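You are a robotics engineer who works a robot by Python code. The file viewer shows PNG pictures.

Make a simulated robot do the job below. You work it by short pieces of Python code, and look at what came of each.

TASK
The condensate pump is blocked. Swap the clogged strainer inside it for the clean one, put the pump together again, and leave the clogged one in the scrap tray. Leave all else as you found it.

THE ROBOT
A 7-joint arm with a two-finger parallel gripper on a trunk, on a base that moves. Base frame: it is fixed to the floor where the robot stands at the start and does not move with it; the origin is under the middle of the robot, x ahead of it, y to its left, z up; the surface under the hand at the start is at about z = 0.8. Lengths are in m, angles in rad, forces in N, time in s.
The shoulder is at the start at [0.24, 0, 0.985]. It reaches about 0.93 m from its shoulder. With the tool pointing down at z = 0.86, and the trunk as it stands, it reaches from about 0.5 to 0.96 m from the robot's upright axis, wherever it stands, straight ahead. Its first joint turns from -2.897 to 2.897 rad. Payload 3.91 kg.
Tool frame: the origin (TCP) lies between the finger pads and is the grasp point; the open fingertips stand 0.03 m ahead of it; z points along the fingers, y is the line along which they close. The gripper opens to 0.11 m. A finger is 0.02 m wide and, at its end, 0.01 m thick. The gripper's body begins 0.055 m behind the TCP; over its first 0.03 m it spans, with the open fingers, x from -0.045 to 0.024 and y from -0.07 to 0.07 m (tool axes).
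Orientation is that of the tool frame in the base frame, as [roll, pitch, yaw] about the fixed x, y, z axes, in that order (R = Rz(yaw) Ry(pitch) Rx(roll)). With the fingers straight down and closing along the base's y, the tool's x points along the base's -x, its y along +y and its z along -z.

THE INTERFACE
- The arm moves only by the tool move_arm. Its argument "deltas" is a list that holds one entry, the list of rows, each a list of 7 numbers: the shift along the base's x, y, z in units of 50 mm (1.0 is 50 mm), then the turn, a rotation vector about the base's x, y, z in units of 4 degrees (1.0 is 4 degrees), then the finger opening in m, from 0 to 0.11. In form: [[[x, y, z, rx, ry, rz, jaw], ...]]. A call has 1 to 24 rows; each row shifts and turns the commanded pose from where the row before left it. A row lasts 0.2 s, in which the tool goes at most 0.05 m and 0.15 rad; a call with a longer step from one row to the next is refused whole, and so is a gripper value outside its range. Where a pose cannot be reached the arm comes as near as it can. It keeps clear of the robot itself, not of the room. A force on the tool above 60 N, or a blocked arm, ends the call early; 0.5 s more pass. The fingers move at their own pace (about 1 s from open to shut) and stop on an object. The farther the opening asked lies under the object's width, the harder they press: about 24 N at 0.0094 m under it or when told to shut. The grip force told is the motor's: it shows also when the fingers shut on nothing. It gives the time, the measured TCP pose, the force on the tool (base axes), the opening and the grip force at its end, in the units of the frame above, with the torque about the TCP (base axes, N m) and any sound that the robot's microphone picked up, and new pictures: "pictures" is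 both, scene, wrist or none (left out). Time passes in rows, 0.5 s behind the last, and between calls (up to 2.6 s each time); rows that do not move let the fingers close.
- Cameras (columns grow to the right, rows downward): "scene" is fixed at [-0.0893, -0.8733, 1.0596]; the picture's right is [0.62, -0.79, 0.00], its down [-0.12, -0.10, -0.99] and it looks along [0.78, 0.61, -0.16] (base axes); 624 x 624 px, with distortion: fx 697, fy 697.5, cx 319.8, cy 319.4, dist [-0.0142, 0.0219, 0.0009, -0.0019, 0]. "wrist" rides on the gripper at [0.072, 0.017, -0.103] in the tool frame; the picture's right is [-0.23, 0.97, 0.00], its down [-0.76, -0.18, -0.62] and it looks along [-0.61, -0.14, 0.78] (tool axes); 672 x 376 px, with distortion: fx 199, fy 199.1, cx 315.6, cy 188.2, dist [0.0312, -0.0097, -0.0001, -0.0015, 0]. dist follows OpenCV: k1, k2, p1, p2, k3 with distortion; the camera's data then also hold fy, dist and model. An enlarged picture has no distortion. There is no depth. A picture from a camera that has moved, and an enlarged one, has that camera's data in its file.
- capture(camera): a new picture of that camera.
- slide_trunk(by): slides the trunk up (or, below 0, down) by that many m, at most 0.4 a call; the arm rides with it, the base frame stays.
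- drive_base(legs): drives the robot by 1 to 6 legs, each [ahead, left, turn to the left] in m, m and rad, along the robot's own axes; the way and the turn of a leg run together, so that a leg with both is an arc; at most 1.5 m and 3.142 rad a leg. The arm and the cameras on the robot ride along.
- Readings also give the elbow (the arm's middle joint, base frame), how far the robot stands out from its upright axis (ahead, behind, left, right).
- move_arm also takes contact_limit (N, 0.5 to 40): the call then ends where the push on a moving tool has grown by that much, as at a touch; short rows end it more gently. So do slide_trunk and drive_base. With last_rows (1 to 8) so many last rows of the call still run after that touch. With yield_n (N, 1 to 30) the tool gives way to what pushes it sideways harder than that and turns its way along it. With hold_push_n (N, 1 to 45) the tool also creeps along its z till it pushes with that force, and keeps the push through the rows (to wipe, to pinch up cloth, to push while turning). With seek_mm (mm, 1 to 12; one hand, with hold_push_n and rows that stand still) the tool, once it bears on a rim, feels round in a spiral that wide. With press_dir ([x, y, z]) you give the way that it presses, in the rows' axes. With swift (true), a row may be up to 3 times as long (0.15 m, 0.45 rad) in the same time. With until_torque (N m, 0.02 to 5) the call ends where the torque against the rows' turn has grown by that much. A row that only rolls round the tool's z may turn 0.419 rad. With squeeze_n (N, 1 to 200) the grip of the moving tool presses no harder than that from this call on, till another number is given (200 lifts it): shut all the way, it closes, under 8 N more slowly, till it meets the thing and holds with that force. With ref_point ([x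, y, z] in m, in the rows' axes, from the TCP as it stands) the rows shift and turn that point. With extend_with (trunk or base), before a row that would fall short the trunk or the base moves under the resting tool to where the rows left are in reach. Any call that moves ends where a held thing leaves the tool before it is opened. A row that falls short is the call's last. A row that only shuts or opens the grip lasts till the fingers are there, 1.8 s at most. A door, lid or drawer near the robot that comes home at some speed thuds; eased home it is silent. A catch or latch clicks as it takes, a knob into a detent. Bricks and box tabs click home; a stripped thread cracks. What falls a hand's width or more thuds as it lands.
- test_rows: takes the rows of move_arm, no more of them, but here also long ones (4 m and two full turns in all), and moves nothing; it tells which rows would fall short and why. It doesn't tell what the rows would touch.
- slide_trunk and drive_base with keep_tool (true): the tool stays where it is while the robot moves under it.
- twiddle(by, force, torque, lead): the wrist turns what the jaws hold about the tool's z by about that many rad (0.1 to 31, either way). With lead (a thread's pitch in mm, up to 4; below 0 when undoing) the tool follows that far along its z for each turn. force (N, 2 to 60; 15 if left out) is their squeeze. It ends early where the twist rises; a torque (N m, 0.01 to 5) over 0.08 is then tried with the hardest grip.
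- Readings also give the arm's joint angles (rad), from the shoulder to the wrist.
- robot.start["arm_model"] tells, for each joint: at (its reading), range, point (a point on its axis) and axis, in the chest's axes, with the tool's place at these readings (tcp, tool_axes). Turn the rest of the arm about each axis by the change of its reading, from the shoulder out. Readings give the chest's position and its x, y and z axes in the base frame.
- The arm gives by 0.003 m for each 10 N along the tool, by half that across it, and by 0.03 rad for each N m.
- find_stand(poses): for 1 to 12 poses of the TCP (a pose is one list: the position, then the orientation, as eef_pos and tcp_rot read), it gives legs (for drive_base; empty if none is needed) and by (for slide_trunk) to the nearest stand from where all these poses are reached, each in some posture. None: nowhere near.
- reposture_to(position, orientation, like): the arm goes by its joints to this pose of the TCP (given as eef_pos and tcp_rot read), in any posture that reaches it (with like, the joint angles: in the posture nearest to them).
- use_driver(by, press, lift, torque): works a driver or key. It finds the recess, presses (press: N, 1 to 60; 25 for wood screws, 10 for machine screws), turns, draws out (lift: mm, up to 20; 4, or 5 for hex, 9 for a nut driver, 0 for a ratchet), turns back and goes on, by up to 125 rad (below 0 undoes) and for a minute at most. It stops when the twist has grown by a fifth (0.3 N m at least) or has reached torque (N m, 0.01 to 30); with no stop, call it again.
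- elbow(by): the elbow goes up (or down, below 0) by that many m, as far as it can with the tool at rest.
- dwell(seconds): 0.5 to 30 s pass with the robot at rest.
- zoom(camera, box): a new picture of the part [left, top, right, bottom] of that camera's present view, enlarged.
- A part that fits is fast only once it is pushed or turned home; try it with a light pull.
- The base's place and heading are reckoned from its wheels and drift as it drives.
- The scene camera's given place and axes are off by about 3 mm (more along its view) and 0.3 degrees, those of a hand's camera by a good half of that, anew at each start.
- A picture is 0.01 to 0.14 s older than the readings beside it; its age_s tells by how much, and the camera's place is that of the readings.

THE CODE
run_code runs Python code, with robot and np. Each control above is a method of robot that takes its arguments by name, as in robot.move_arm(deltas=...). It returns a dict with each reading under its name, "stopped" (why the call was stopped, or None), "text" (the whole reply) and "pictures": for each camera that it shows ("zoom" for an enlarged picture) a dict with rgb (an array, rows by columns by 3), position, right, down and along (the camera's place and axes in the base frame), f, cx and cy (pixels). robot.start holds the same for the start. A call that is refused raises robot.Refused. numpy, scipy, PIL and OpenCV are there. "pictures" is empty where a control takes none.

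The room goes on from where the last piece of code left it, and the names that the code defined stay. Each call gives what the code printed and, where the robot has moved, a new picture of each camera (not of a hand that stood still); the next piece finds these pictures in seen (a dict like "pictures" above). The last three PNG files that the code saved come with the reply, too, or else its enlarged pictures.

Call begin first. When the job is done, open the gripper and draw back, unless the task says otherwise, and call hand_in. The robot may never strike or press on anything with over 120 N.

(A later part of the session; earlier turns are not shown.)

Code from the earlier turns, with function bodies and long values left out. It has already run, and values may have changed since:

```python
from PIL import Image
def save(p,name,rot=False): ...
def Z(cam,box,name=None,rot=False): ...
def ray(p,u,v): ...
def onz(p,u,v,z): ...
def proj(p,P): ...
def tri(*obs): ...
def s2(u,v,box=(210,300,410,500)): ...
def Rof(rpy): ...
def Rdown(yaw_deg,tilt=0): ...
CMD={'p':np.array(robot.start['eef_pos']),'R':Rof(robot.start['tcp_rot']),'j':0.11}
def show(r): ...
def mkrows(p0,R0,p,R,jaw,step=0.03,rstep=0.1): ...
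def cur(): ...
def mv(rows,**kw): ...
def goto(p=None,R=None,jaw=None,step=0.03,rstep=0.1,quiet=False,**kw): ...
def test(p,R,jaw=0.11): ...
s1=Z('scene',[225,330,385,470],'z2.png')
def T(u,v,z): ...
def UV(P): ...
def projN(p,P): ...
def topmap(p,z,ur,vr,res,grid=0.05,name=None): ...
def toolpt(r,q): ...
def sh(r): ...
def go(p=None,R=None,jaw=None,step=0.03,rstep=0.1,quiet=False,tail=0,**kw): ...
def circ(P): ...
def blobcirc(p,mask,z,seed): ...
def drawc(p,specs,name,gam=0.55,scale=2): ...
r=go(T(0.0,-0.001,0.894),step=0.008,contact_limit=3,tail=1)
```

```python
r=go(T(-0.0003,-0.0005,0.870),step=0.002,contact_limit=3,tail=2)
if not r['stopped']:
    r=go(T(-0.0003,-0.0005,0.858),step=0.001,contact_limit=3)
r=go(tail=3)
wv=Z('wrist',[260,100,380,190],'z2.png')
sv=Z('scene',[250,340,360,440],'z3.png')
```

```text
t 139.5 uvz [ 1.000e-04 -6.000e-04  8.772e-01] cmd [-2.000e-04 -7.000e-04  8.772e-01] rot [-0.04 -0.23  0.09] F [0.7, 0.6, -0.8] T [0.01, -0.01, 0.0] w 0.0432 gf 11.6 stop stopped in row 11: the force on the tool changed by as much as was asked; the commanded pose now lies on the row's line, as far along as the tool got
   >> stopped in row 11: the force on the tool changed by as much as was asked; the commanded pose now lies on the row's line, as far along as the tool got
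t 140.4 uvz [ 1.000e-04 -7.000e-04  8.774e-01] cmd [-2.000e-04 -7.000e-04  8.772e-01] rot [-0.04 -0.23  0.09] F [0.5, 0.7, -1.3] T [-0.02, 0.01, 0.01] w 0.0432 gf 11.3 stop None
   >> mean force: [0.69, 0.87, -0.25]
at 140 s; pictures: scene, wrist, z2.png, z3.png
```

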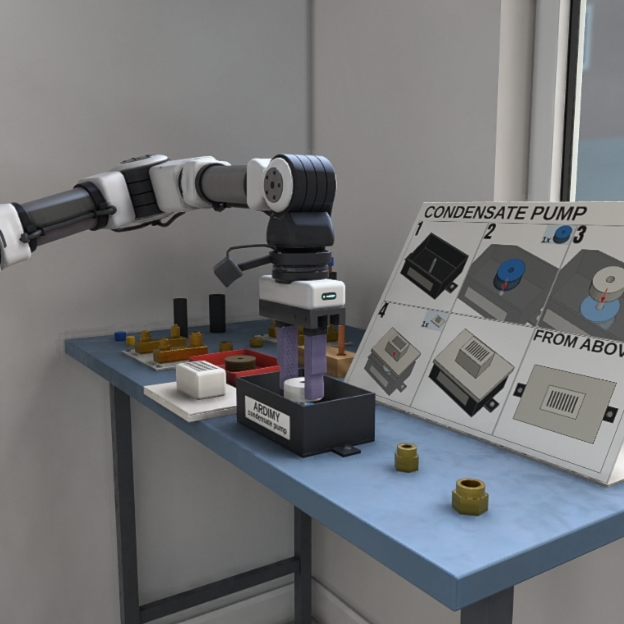

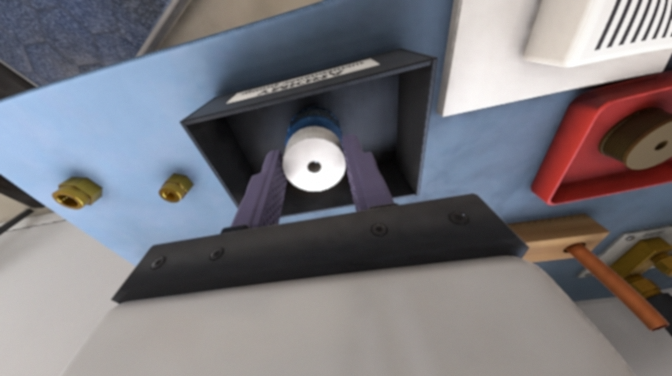

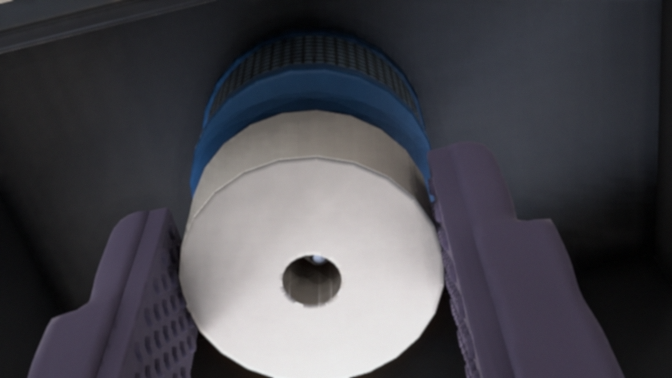

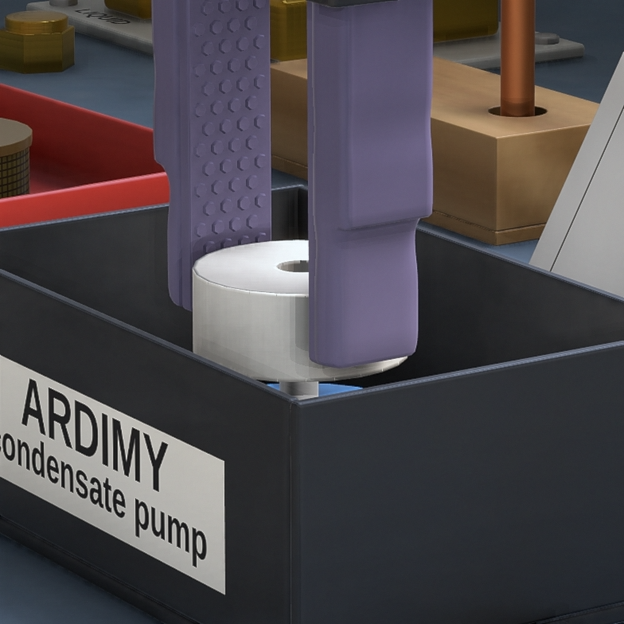

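```python
r=go(T(0.0002,0.0001,0.8772),tail=3)
r=go(T(0.0002,0.0001,0.857),step=0.001,contact_limit=3.5)
r=go(tail=3)
wv=Z('wrist',[260,100,380,190],'z2.png')
sv=Z('scene',[250,340,360,440],'z3.png')
```

```text
t 141.3 uvz [ 1.000e-04 -7.000e-04  8.774e-01] cmd [2.000e-04 1.000e-04 8.772e-01] rot [-0.04 -0.23  0.09] F [0.1, 0.8, -0.3] T [0.0, 0.0, 0.03] w 0.0432 gf 11.4 stop None
   >> mean force: [0.42, 0.56, -0.03]
t 145.3 uvz [-6.000e-04 -7.000e-04  8.636e-01] cmd [2.000e-04 1.000e-04 8.636e-01] rot [-0.1  -0.21  0.09] F [0.8, 0.3, 0.1] T [-0.02, -0.01, 0.02] w 0.0432 gf 11.7 stop stopped in row 17: the force on the tool changed by as much as was asked; the commanded pose now lies on the row's line, as far along as the tool got
   >> stopped in row 17: the force on the tool changed by as much as was asked; the commanded pose now lies on the row's line, as far along as the tool got
t 146.1 uvz [-6.000e-04 -7.000e-04  8.636e-01] cmd [2.000e-04 1.000e-04 8.636e-01] rot [-0.1  -0.21  0.09] F [0.1, -0.4, -0.6] T [0.0, 0.01, 0.0] w 0.0432 gf 11.2 stop None
   >> mean force: [-0.04, 0.15, 0.14]
at 146 s; pictures: scene, wrist, z2.png, z3.png
```

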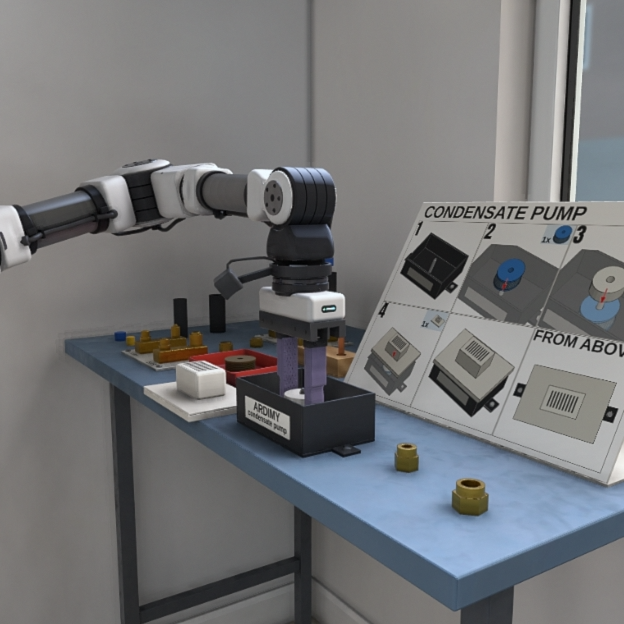

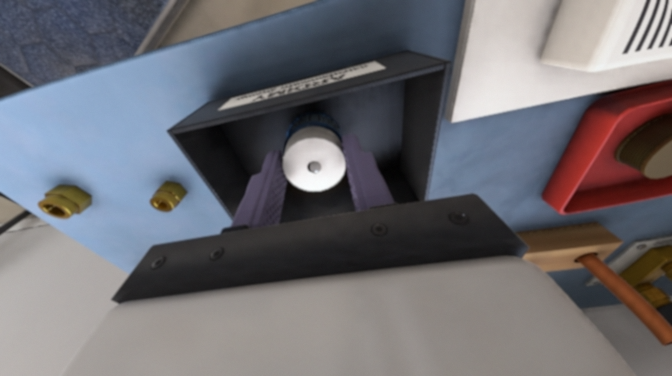

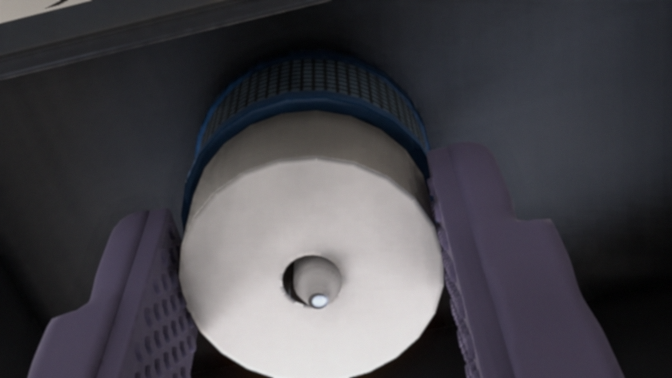

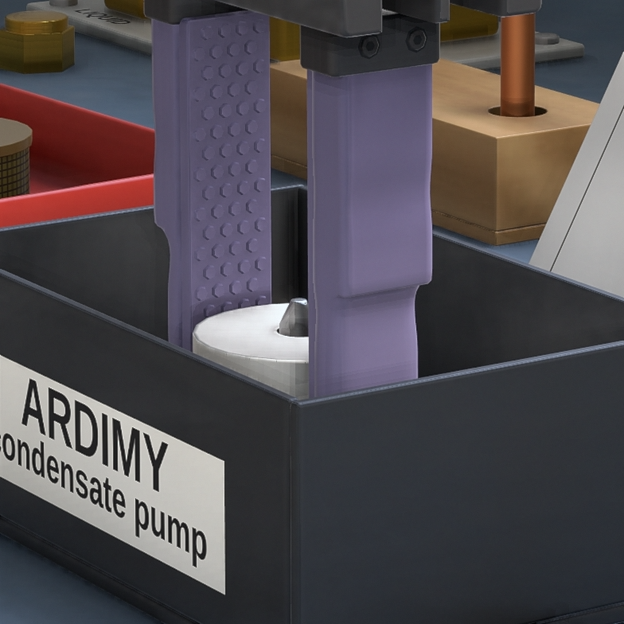

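```python
r=go(jaw=0.062,tail=2)
r=go(T(0.0,0.0,0.95),step=0.012,tail=1)
wx=Z('wrist',[220,50,420,180],'z1.png')
sx=Z('scene',[230,350,380,470],'z3.png')
r=go(T(-0.045,0.186,0.95),step=0.025,jaw=0.09,quiet=True)
r=go(T(-0.045,0.186,0.8525),step=0.008,contact_limit=3,tail=1)
wy=Z('wrist',[170,30,450,230],'z2.png')
```

```text
t 147.5 uvz [-6.000e-04 -7.000e-04  8.635e-01] cmd [2.000e-04 1.000e-04 8.636e-01] rot [-0.1  -0.21  0.09] F [0.2, 0.8, 0.6] T [0.05, -0.01, -0.01] w 0.0625 gf 0.0 stop None
   >> mean force: [0.11, 0.17, -0.11]
t 149.6 uvz [ 8.000e-04 -1.600e-03  9.487e-01] cmd [0.   0.   0.95] rot [-0.1  -0.21  0.09] F [1.0, 0.1, -0.5] T [0.01, 0.03, -0.01] w 0.0625 gf 0.0 stop None
t 155.9 uvz [-0.0451  0.1852  0.8525] cmd [-0.045   0.186   0.8525] rot [-0.1  -0.21  0.09] F [0.5, 0.3, -0.2] T [-0.02, 0.0, -0.01] w 0.0903 gf 0.1 stop None
at 156 s; pictures: scene, wrist, z1.png, z3.png, z2.png
```

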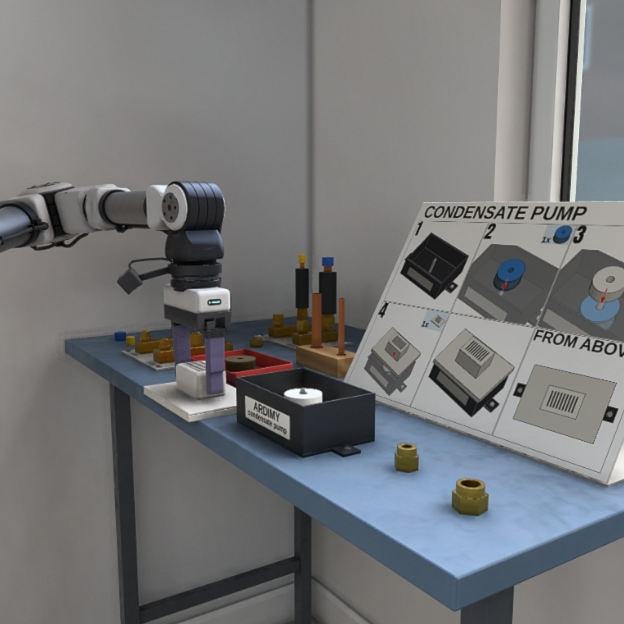

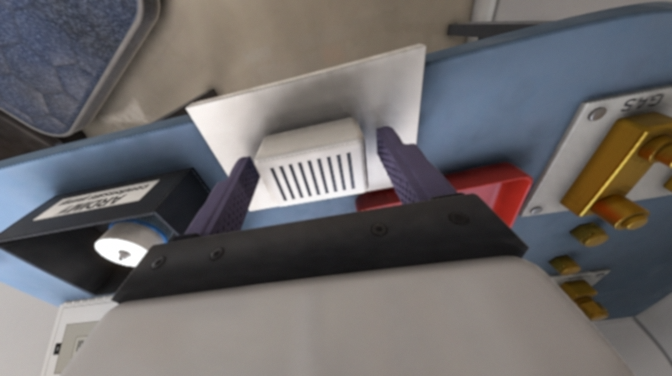

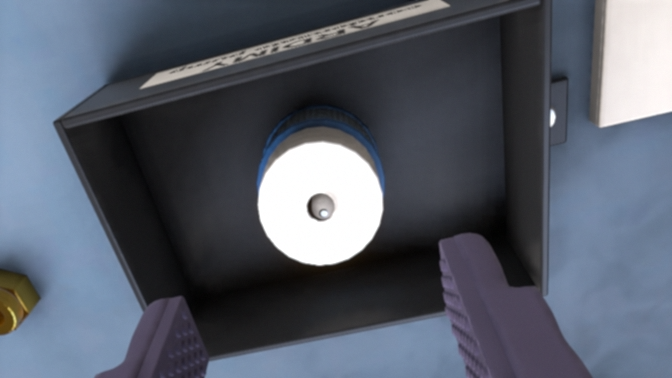

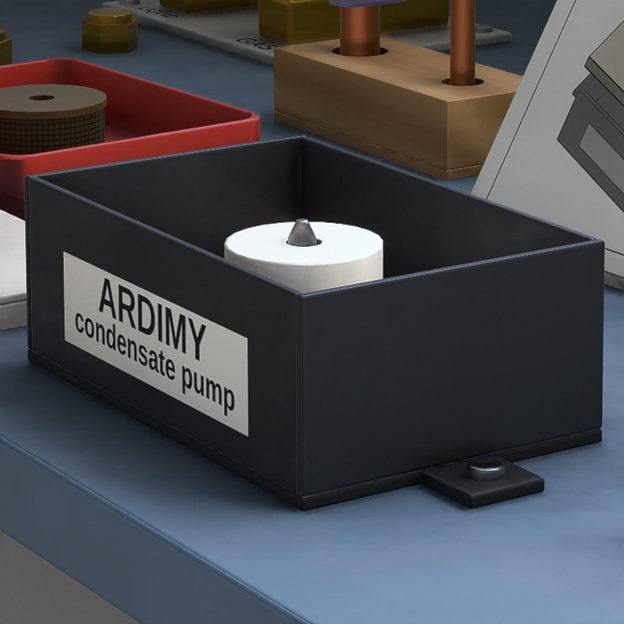

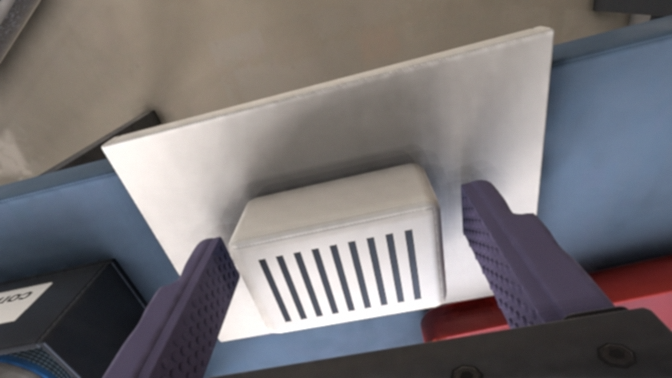

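```python
r=go(jaw=0.0,tail=4,squeeze_n=24)
r=go(T(-0.045,0.186,0.94),step=0.01,quiet=True)
r=go(T(0.0,0.001,0.94),step=0.02,quiet=True)
r=go(T(0.0,0.001,0.915),step=0.005,contact_limit=3,tail=2)
wz=Z('wrist',[170,30,450,230],'z1.png')
sz=Z('scene',[220,280,400,460],'z2.png')
```

```text
t 157.7 uvz [-0.0452  0.1852  0.8527] cmd [-0.045   0.186   0.8525] rot [-0.1  -0.21  0.09] F [0.1, -0.2, -0.1] T [-0.03, 0.06, -0.04] w 0.0697 gf 23.6 stop None
   >> mean force: [0.05, 0.01, 0.01]
t 164.0 uvz [-7.000e-04 -1.200e-03  9.145e-01] cmd [0.    0.001 0.915] rot [-0.1  -0.21  0.09] F [0.4, 0.2, -2.6] T [0.01, 0.02, 0.0] w 0.0697 gf 24.0 stop None
   >> mean force: [0.11, -0.14, -2.72]
at 164 s; pictures: scene, wrist, z1.png, z2.png
```

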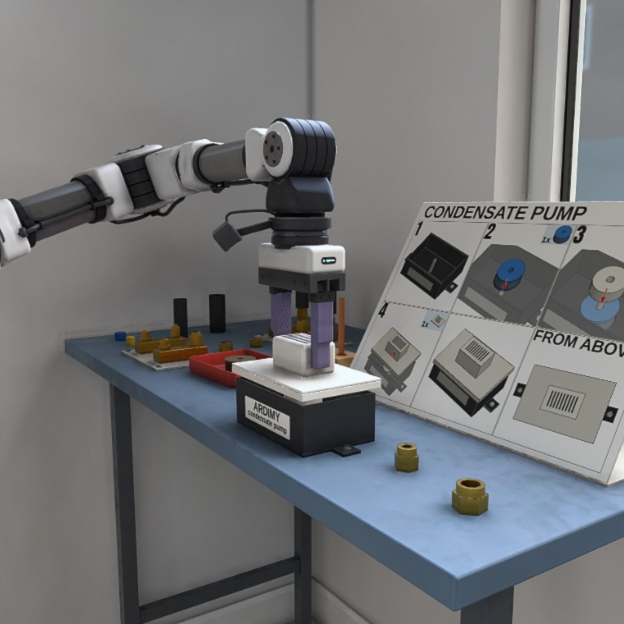

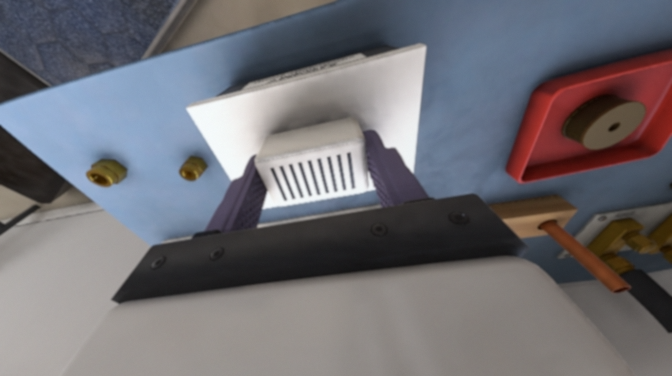

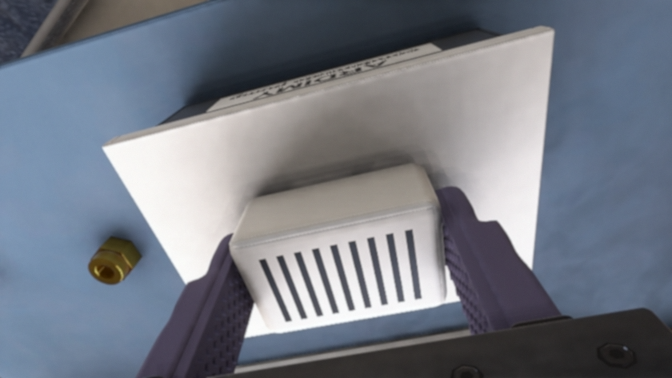

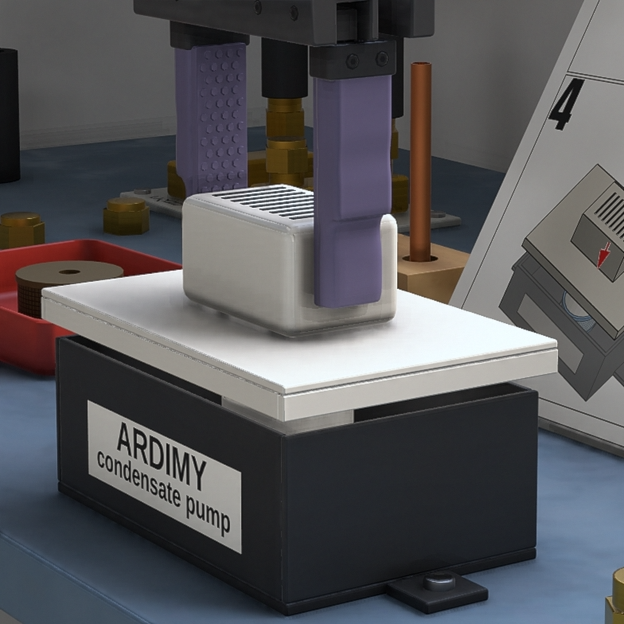

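```python
r=go(T(-0.0002,0.0022,0.915),tail=1,quiet=True)
r=go(T(-0.0002,0.0022,0.897),step=0.001,contact_limit=5)
r=go(tail=3)
wz=Z('wrist',[170,30,450,230],'z1.png')
sz=Z('scene',[220,280,400,460],'z2.png')
```

```text
t 168.7 uvz [-7.000e-04  8.000e-04  8.997e-01] cmd [-2.000e-04  2.200e-03  8.997e-01] rot [-0.1  -0.21  0.09] F [-2.0, -0.4, -2.0] T [0.0, 0.22, -0.15] w 0.0697 gf 23.3 stop stopped in row 18: the force on the tool changed by as much as was asked; the commanded pose now lies on the row's line, as far along as the tool got
   >> heard: snap
   >> stopped in row 18: the force on the tool changed by as much as was asked; the commanded pose now lies on the row's line, as far along as the tool got
t 169.5 uvz [-7.000e-04  8.000e-04  8.997e-01] cmd [-2.000e-04  2.200e-03  8.997e-01] rot [-0.1  -0.21  0.09] F [-2.6, -0.5, -3.0] T [-0.13, -0.13, 0.06] w 0.0697 gf 23.3 stop None
   >> mean force: [-2.75, -0.8, -2.58]
at 170 s; pictures: scene, wrist, z1.png, z2.png
```

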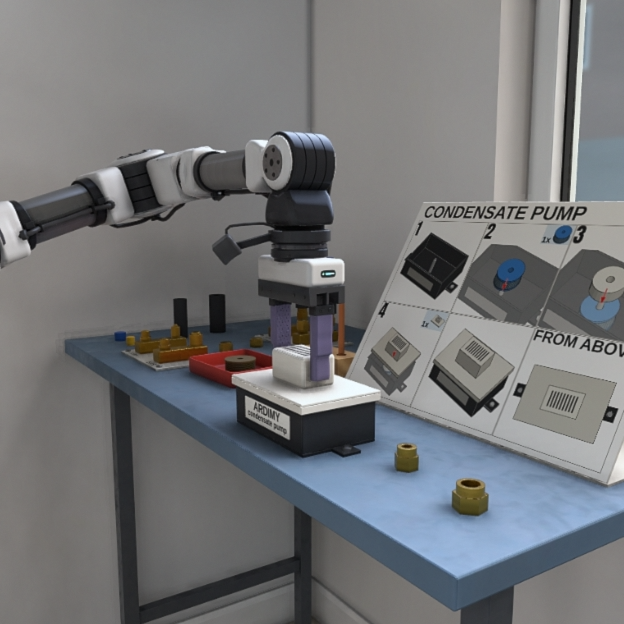

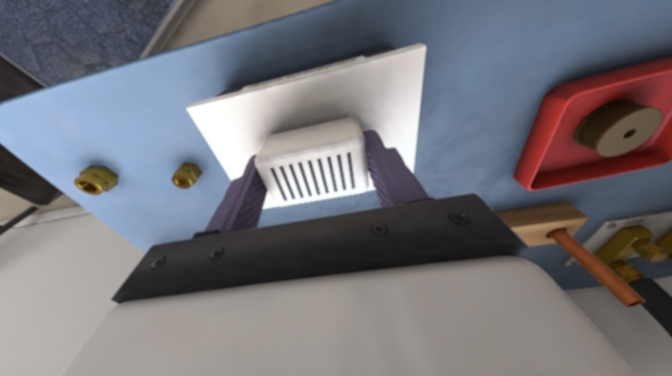

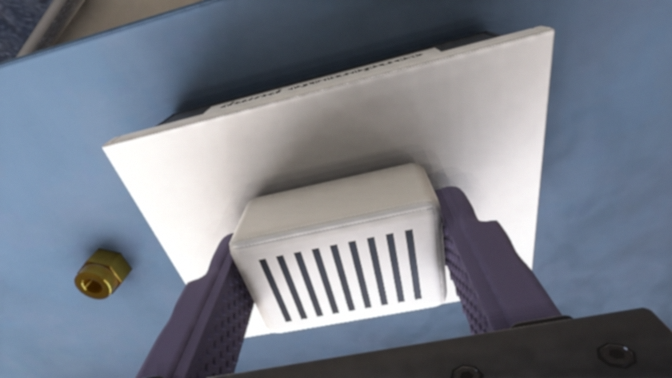

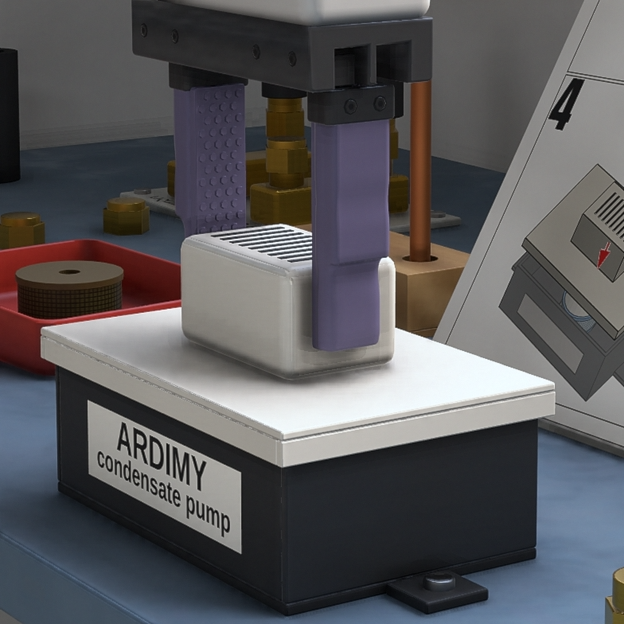

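```python
p0=CMD['p'].copy()
r=go(p0+[-0.0004,0,0.0006],tail=4)
r=go(p0+[-0.0004,0,-0.0018],step=0.0006,tail=3)
r=go(p0+[-0.0004,0,-0.0005],tail=2)
r=go(jaw=0.095,tail=2)
r=go(T(0,0.002,1.0),step=0.012,jaw=0.095,quiet=True)
r=go(T(-0.01,0.12,1.03),step=0.025,jaw=0.11,tail=1)
sE=Z('scene',[225,330,385,470],'z2.png')
sF=Z('scene',[150,230,370,450],'z3.png')
d=np.abs(sE['rgb'].astype(float)-s1['rgb'].astype(float)).mean(2)
Image.fromarray(np.clip(d*4,0,255).astype(np.uint8)).save('z1.png')
```

```text
t 170.6 uvz [-7.000e-04  9.000e-04  8.997e-01] cmd [-6.000e-04  2.100e-03  9.003e-01] rot [-0.1  -0.21  0.09] F [-2.4, -1.3, -2.7] T [0.13, 0.23, -0.03] w 0.0697 gf 23.3 stop None
   >> mean force: [-2.83, -0.77, -2.83]
t 172.1 uvz [-7.000e-04  8.000e-04  8.997e-01] cmd [-6.000e-04  2.100e-03  8.979e-01] rot [-0.1  -0.21  0.09] F [0.7, -0.2, 2.9] T [0.11, 0.13, -0.16] w 0.0697 gf 23.6 stop None
   >> mean force: [0.04, 0.0, 2.56]
t 172.8 uvz [-7.000e-04  8.000e-04  8.997e-01] cmd [-6.000e-04  2.100e-03  8.992e-01] rot [-0.1  -0.21  0.09] F [0.0, -0.4, -0.3] T [-0.11, -0.12, 0.14] w 0.0697 gf 23.3 stop None
   >> mean force: [-0.17, -0.27, 0.39]
t 174.0 uvz [-1.000e-03 -3.000e-04  8.993e-01] cmd [-6.000e-04  2.100e-03  8.992e-01] rot [-0.1  -0.21  0.09] F [0.0, -0.5, 0.3] T [0.01, 0.02, 0.01] w 0.095 gf 0.0 stop None
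   >> mean force: [0.09, -0.25, 0.33]
t 177.8 uvz [-0.0092  0.1185  1.0297] cmd [-0.01  0.12  1.03] rot [-0.21 -0.17 -0.03] F [0.1, 0.5, 0.4] T [0.03, -0.01, 0.02] w 0.1097 gf 0.1 stop None
at 178 s; pictures: scene, wrist, z2.png, z3.png, z1.png
```

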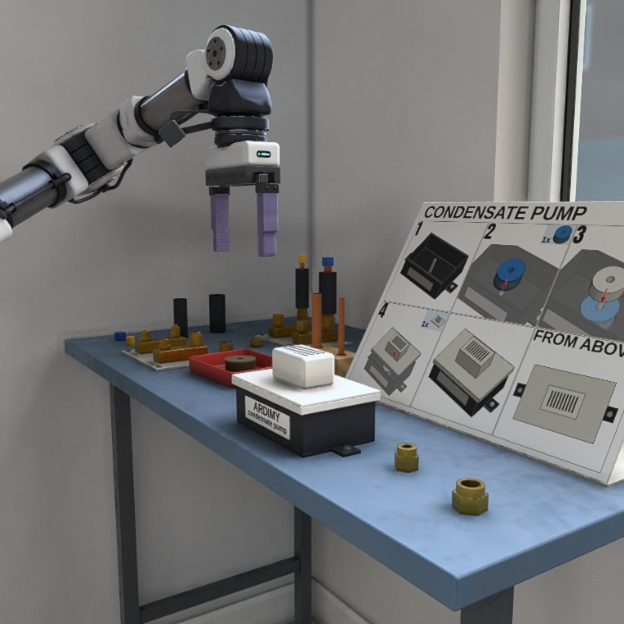

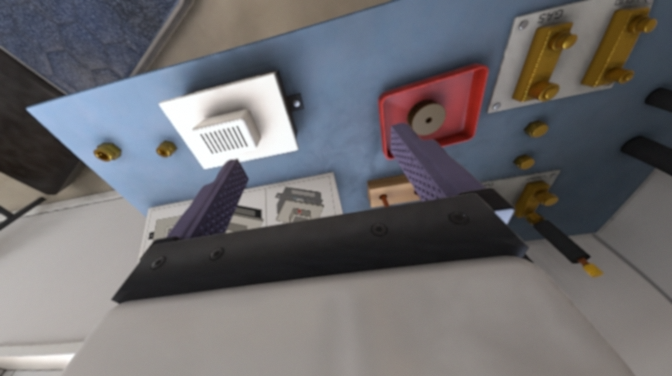

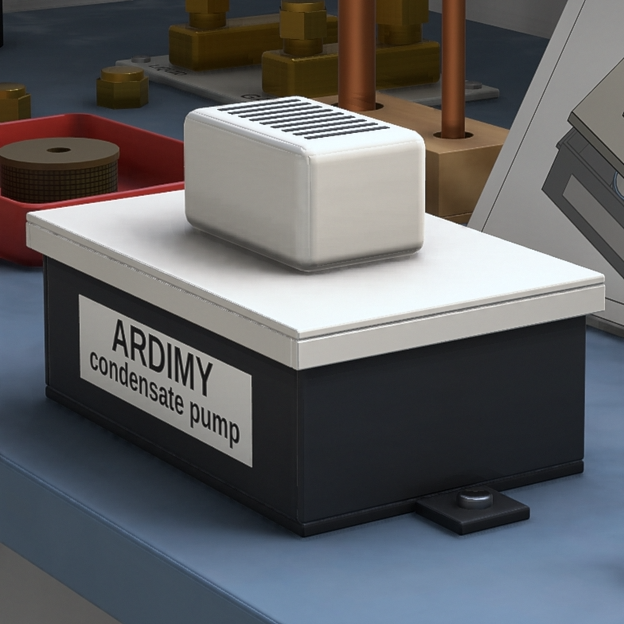

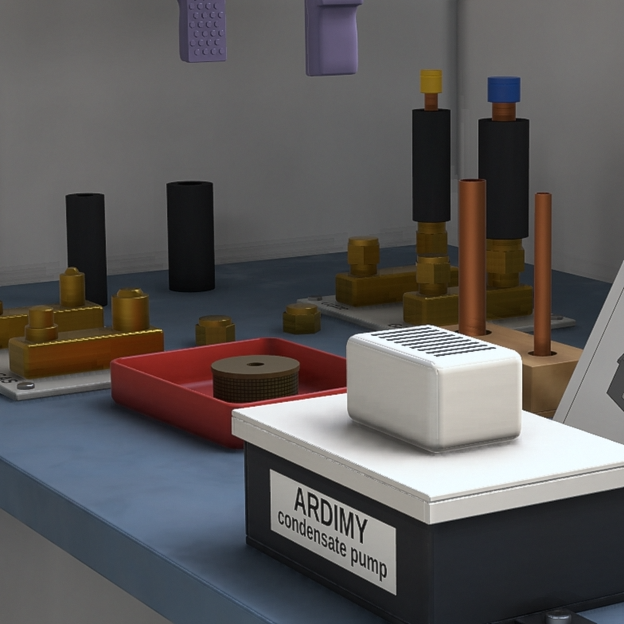

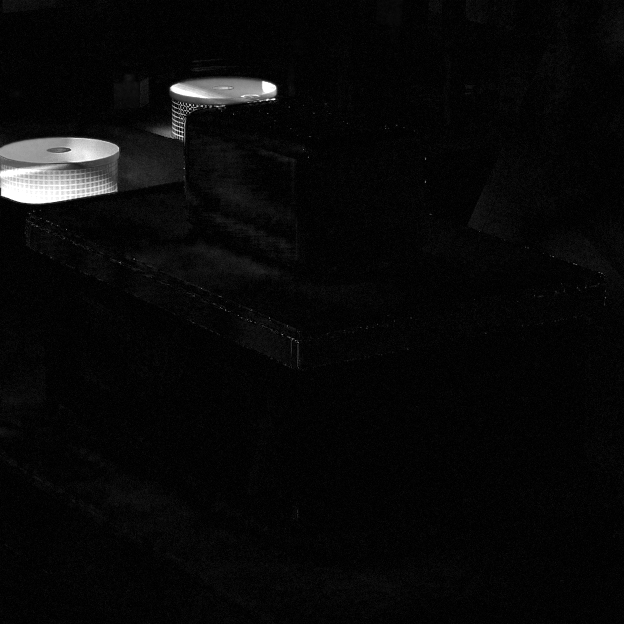

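Request:
hand_in()

```text
Handed in.
```

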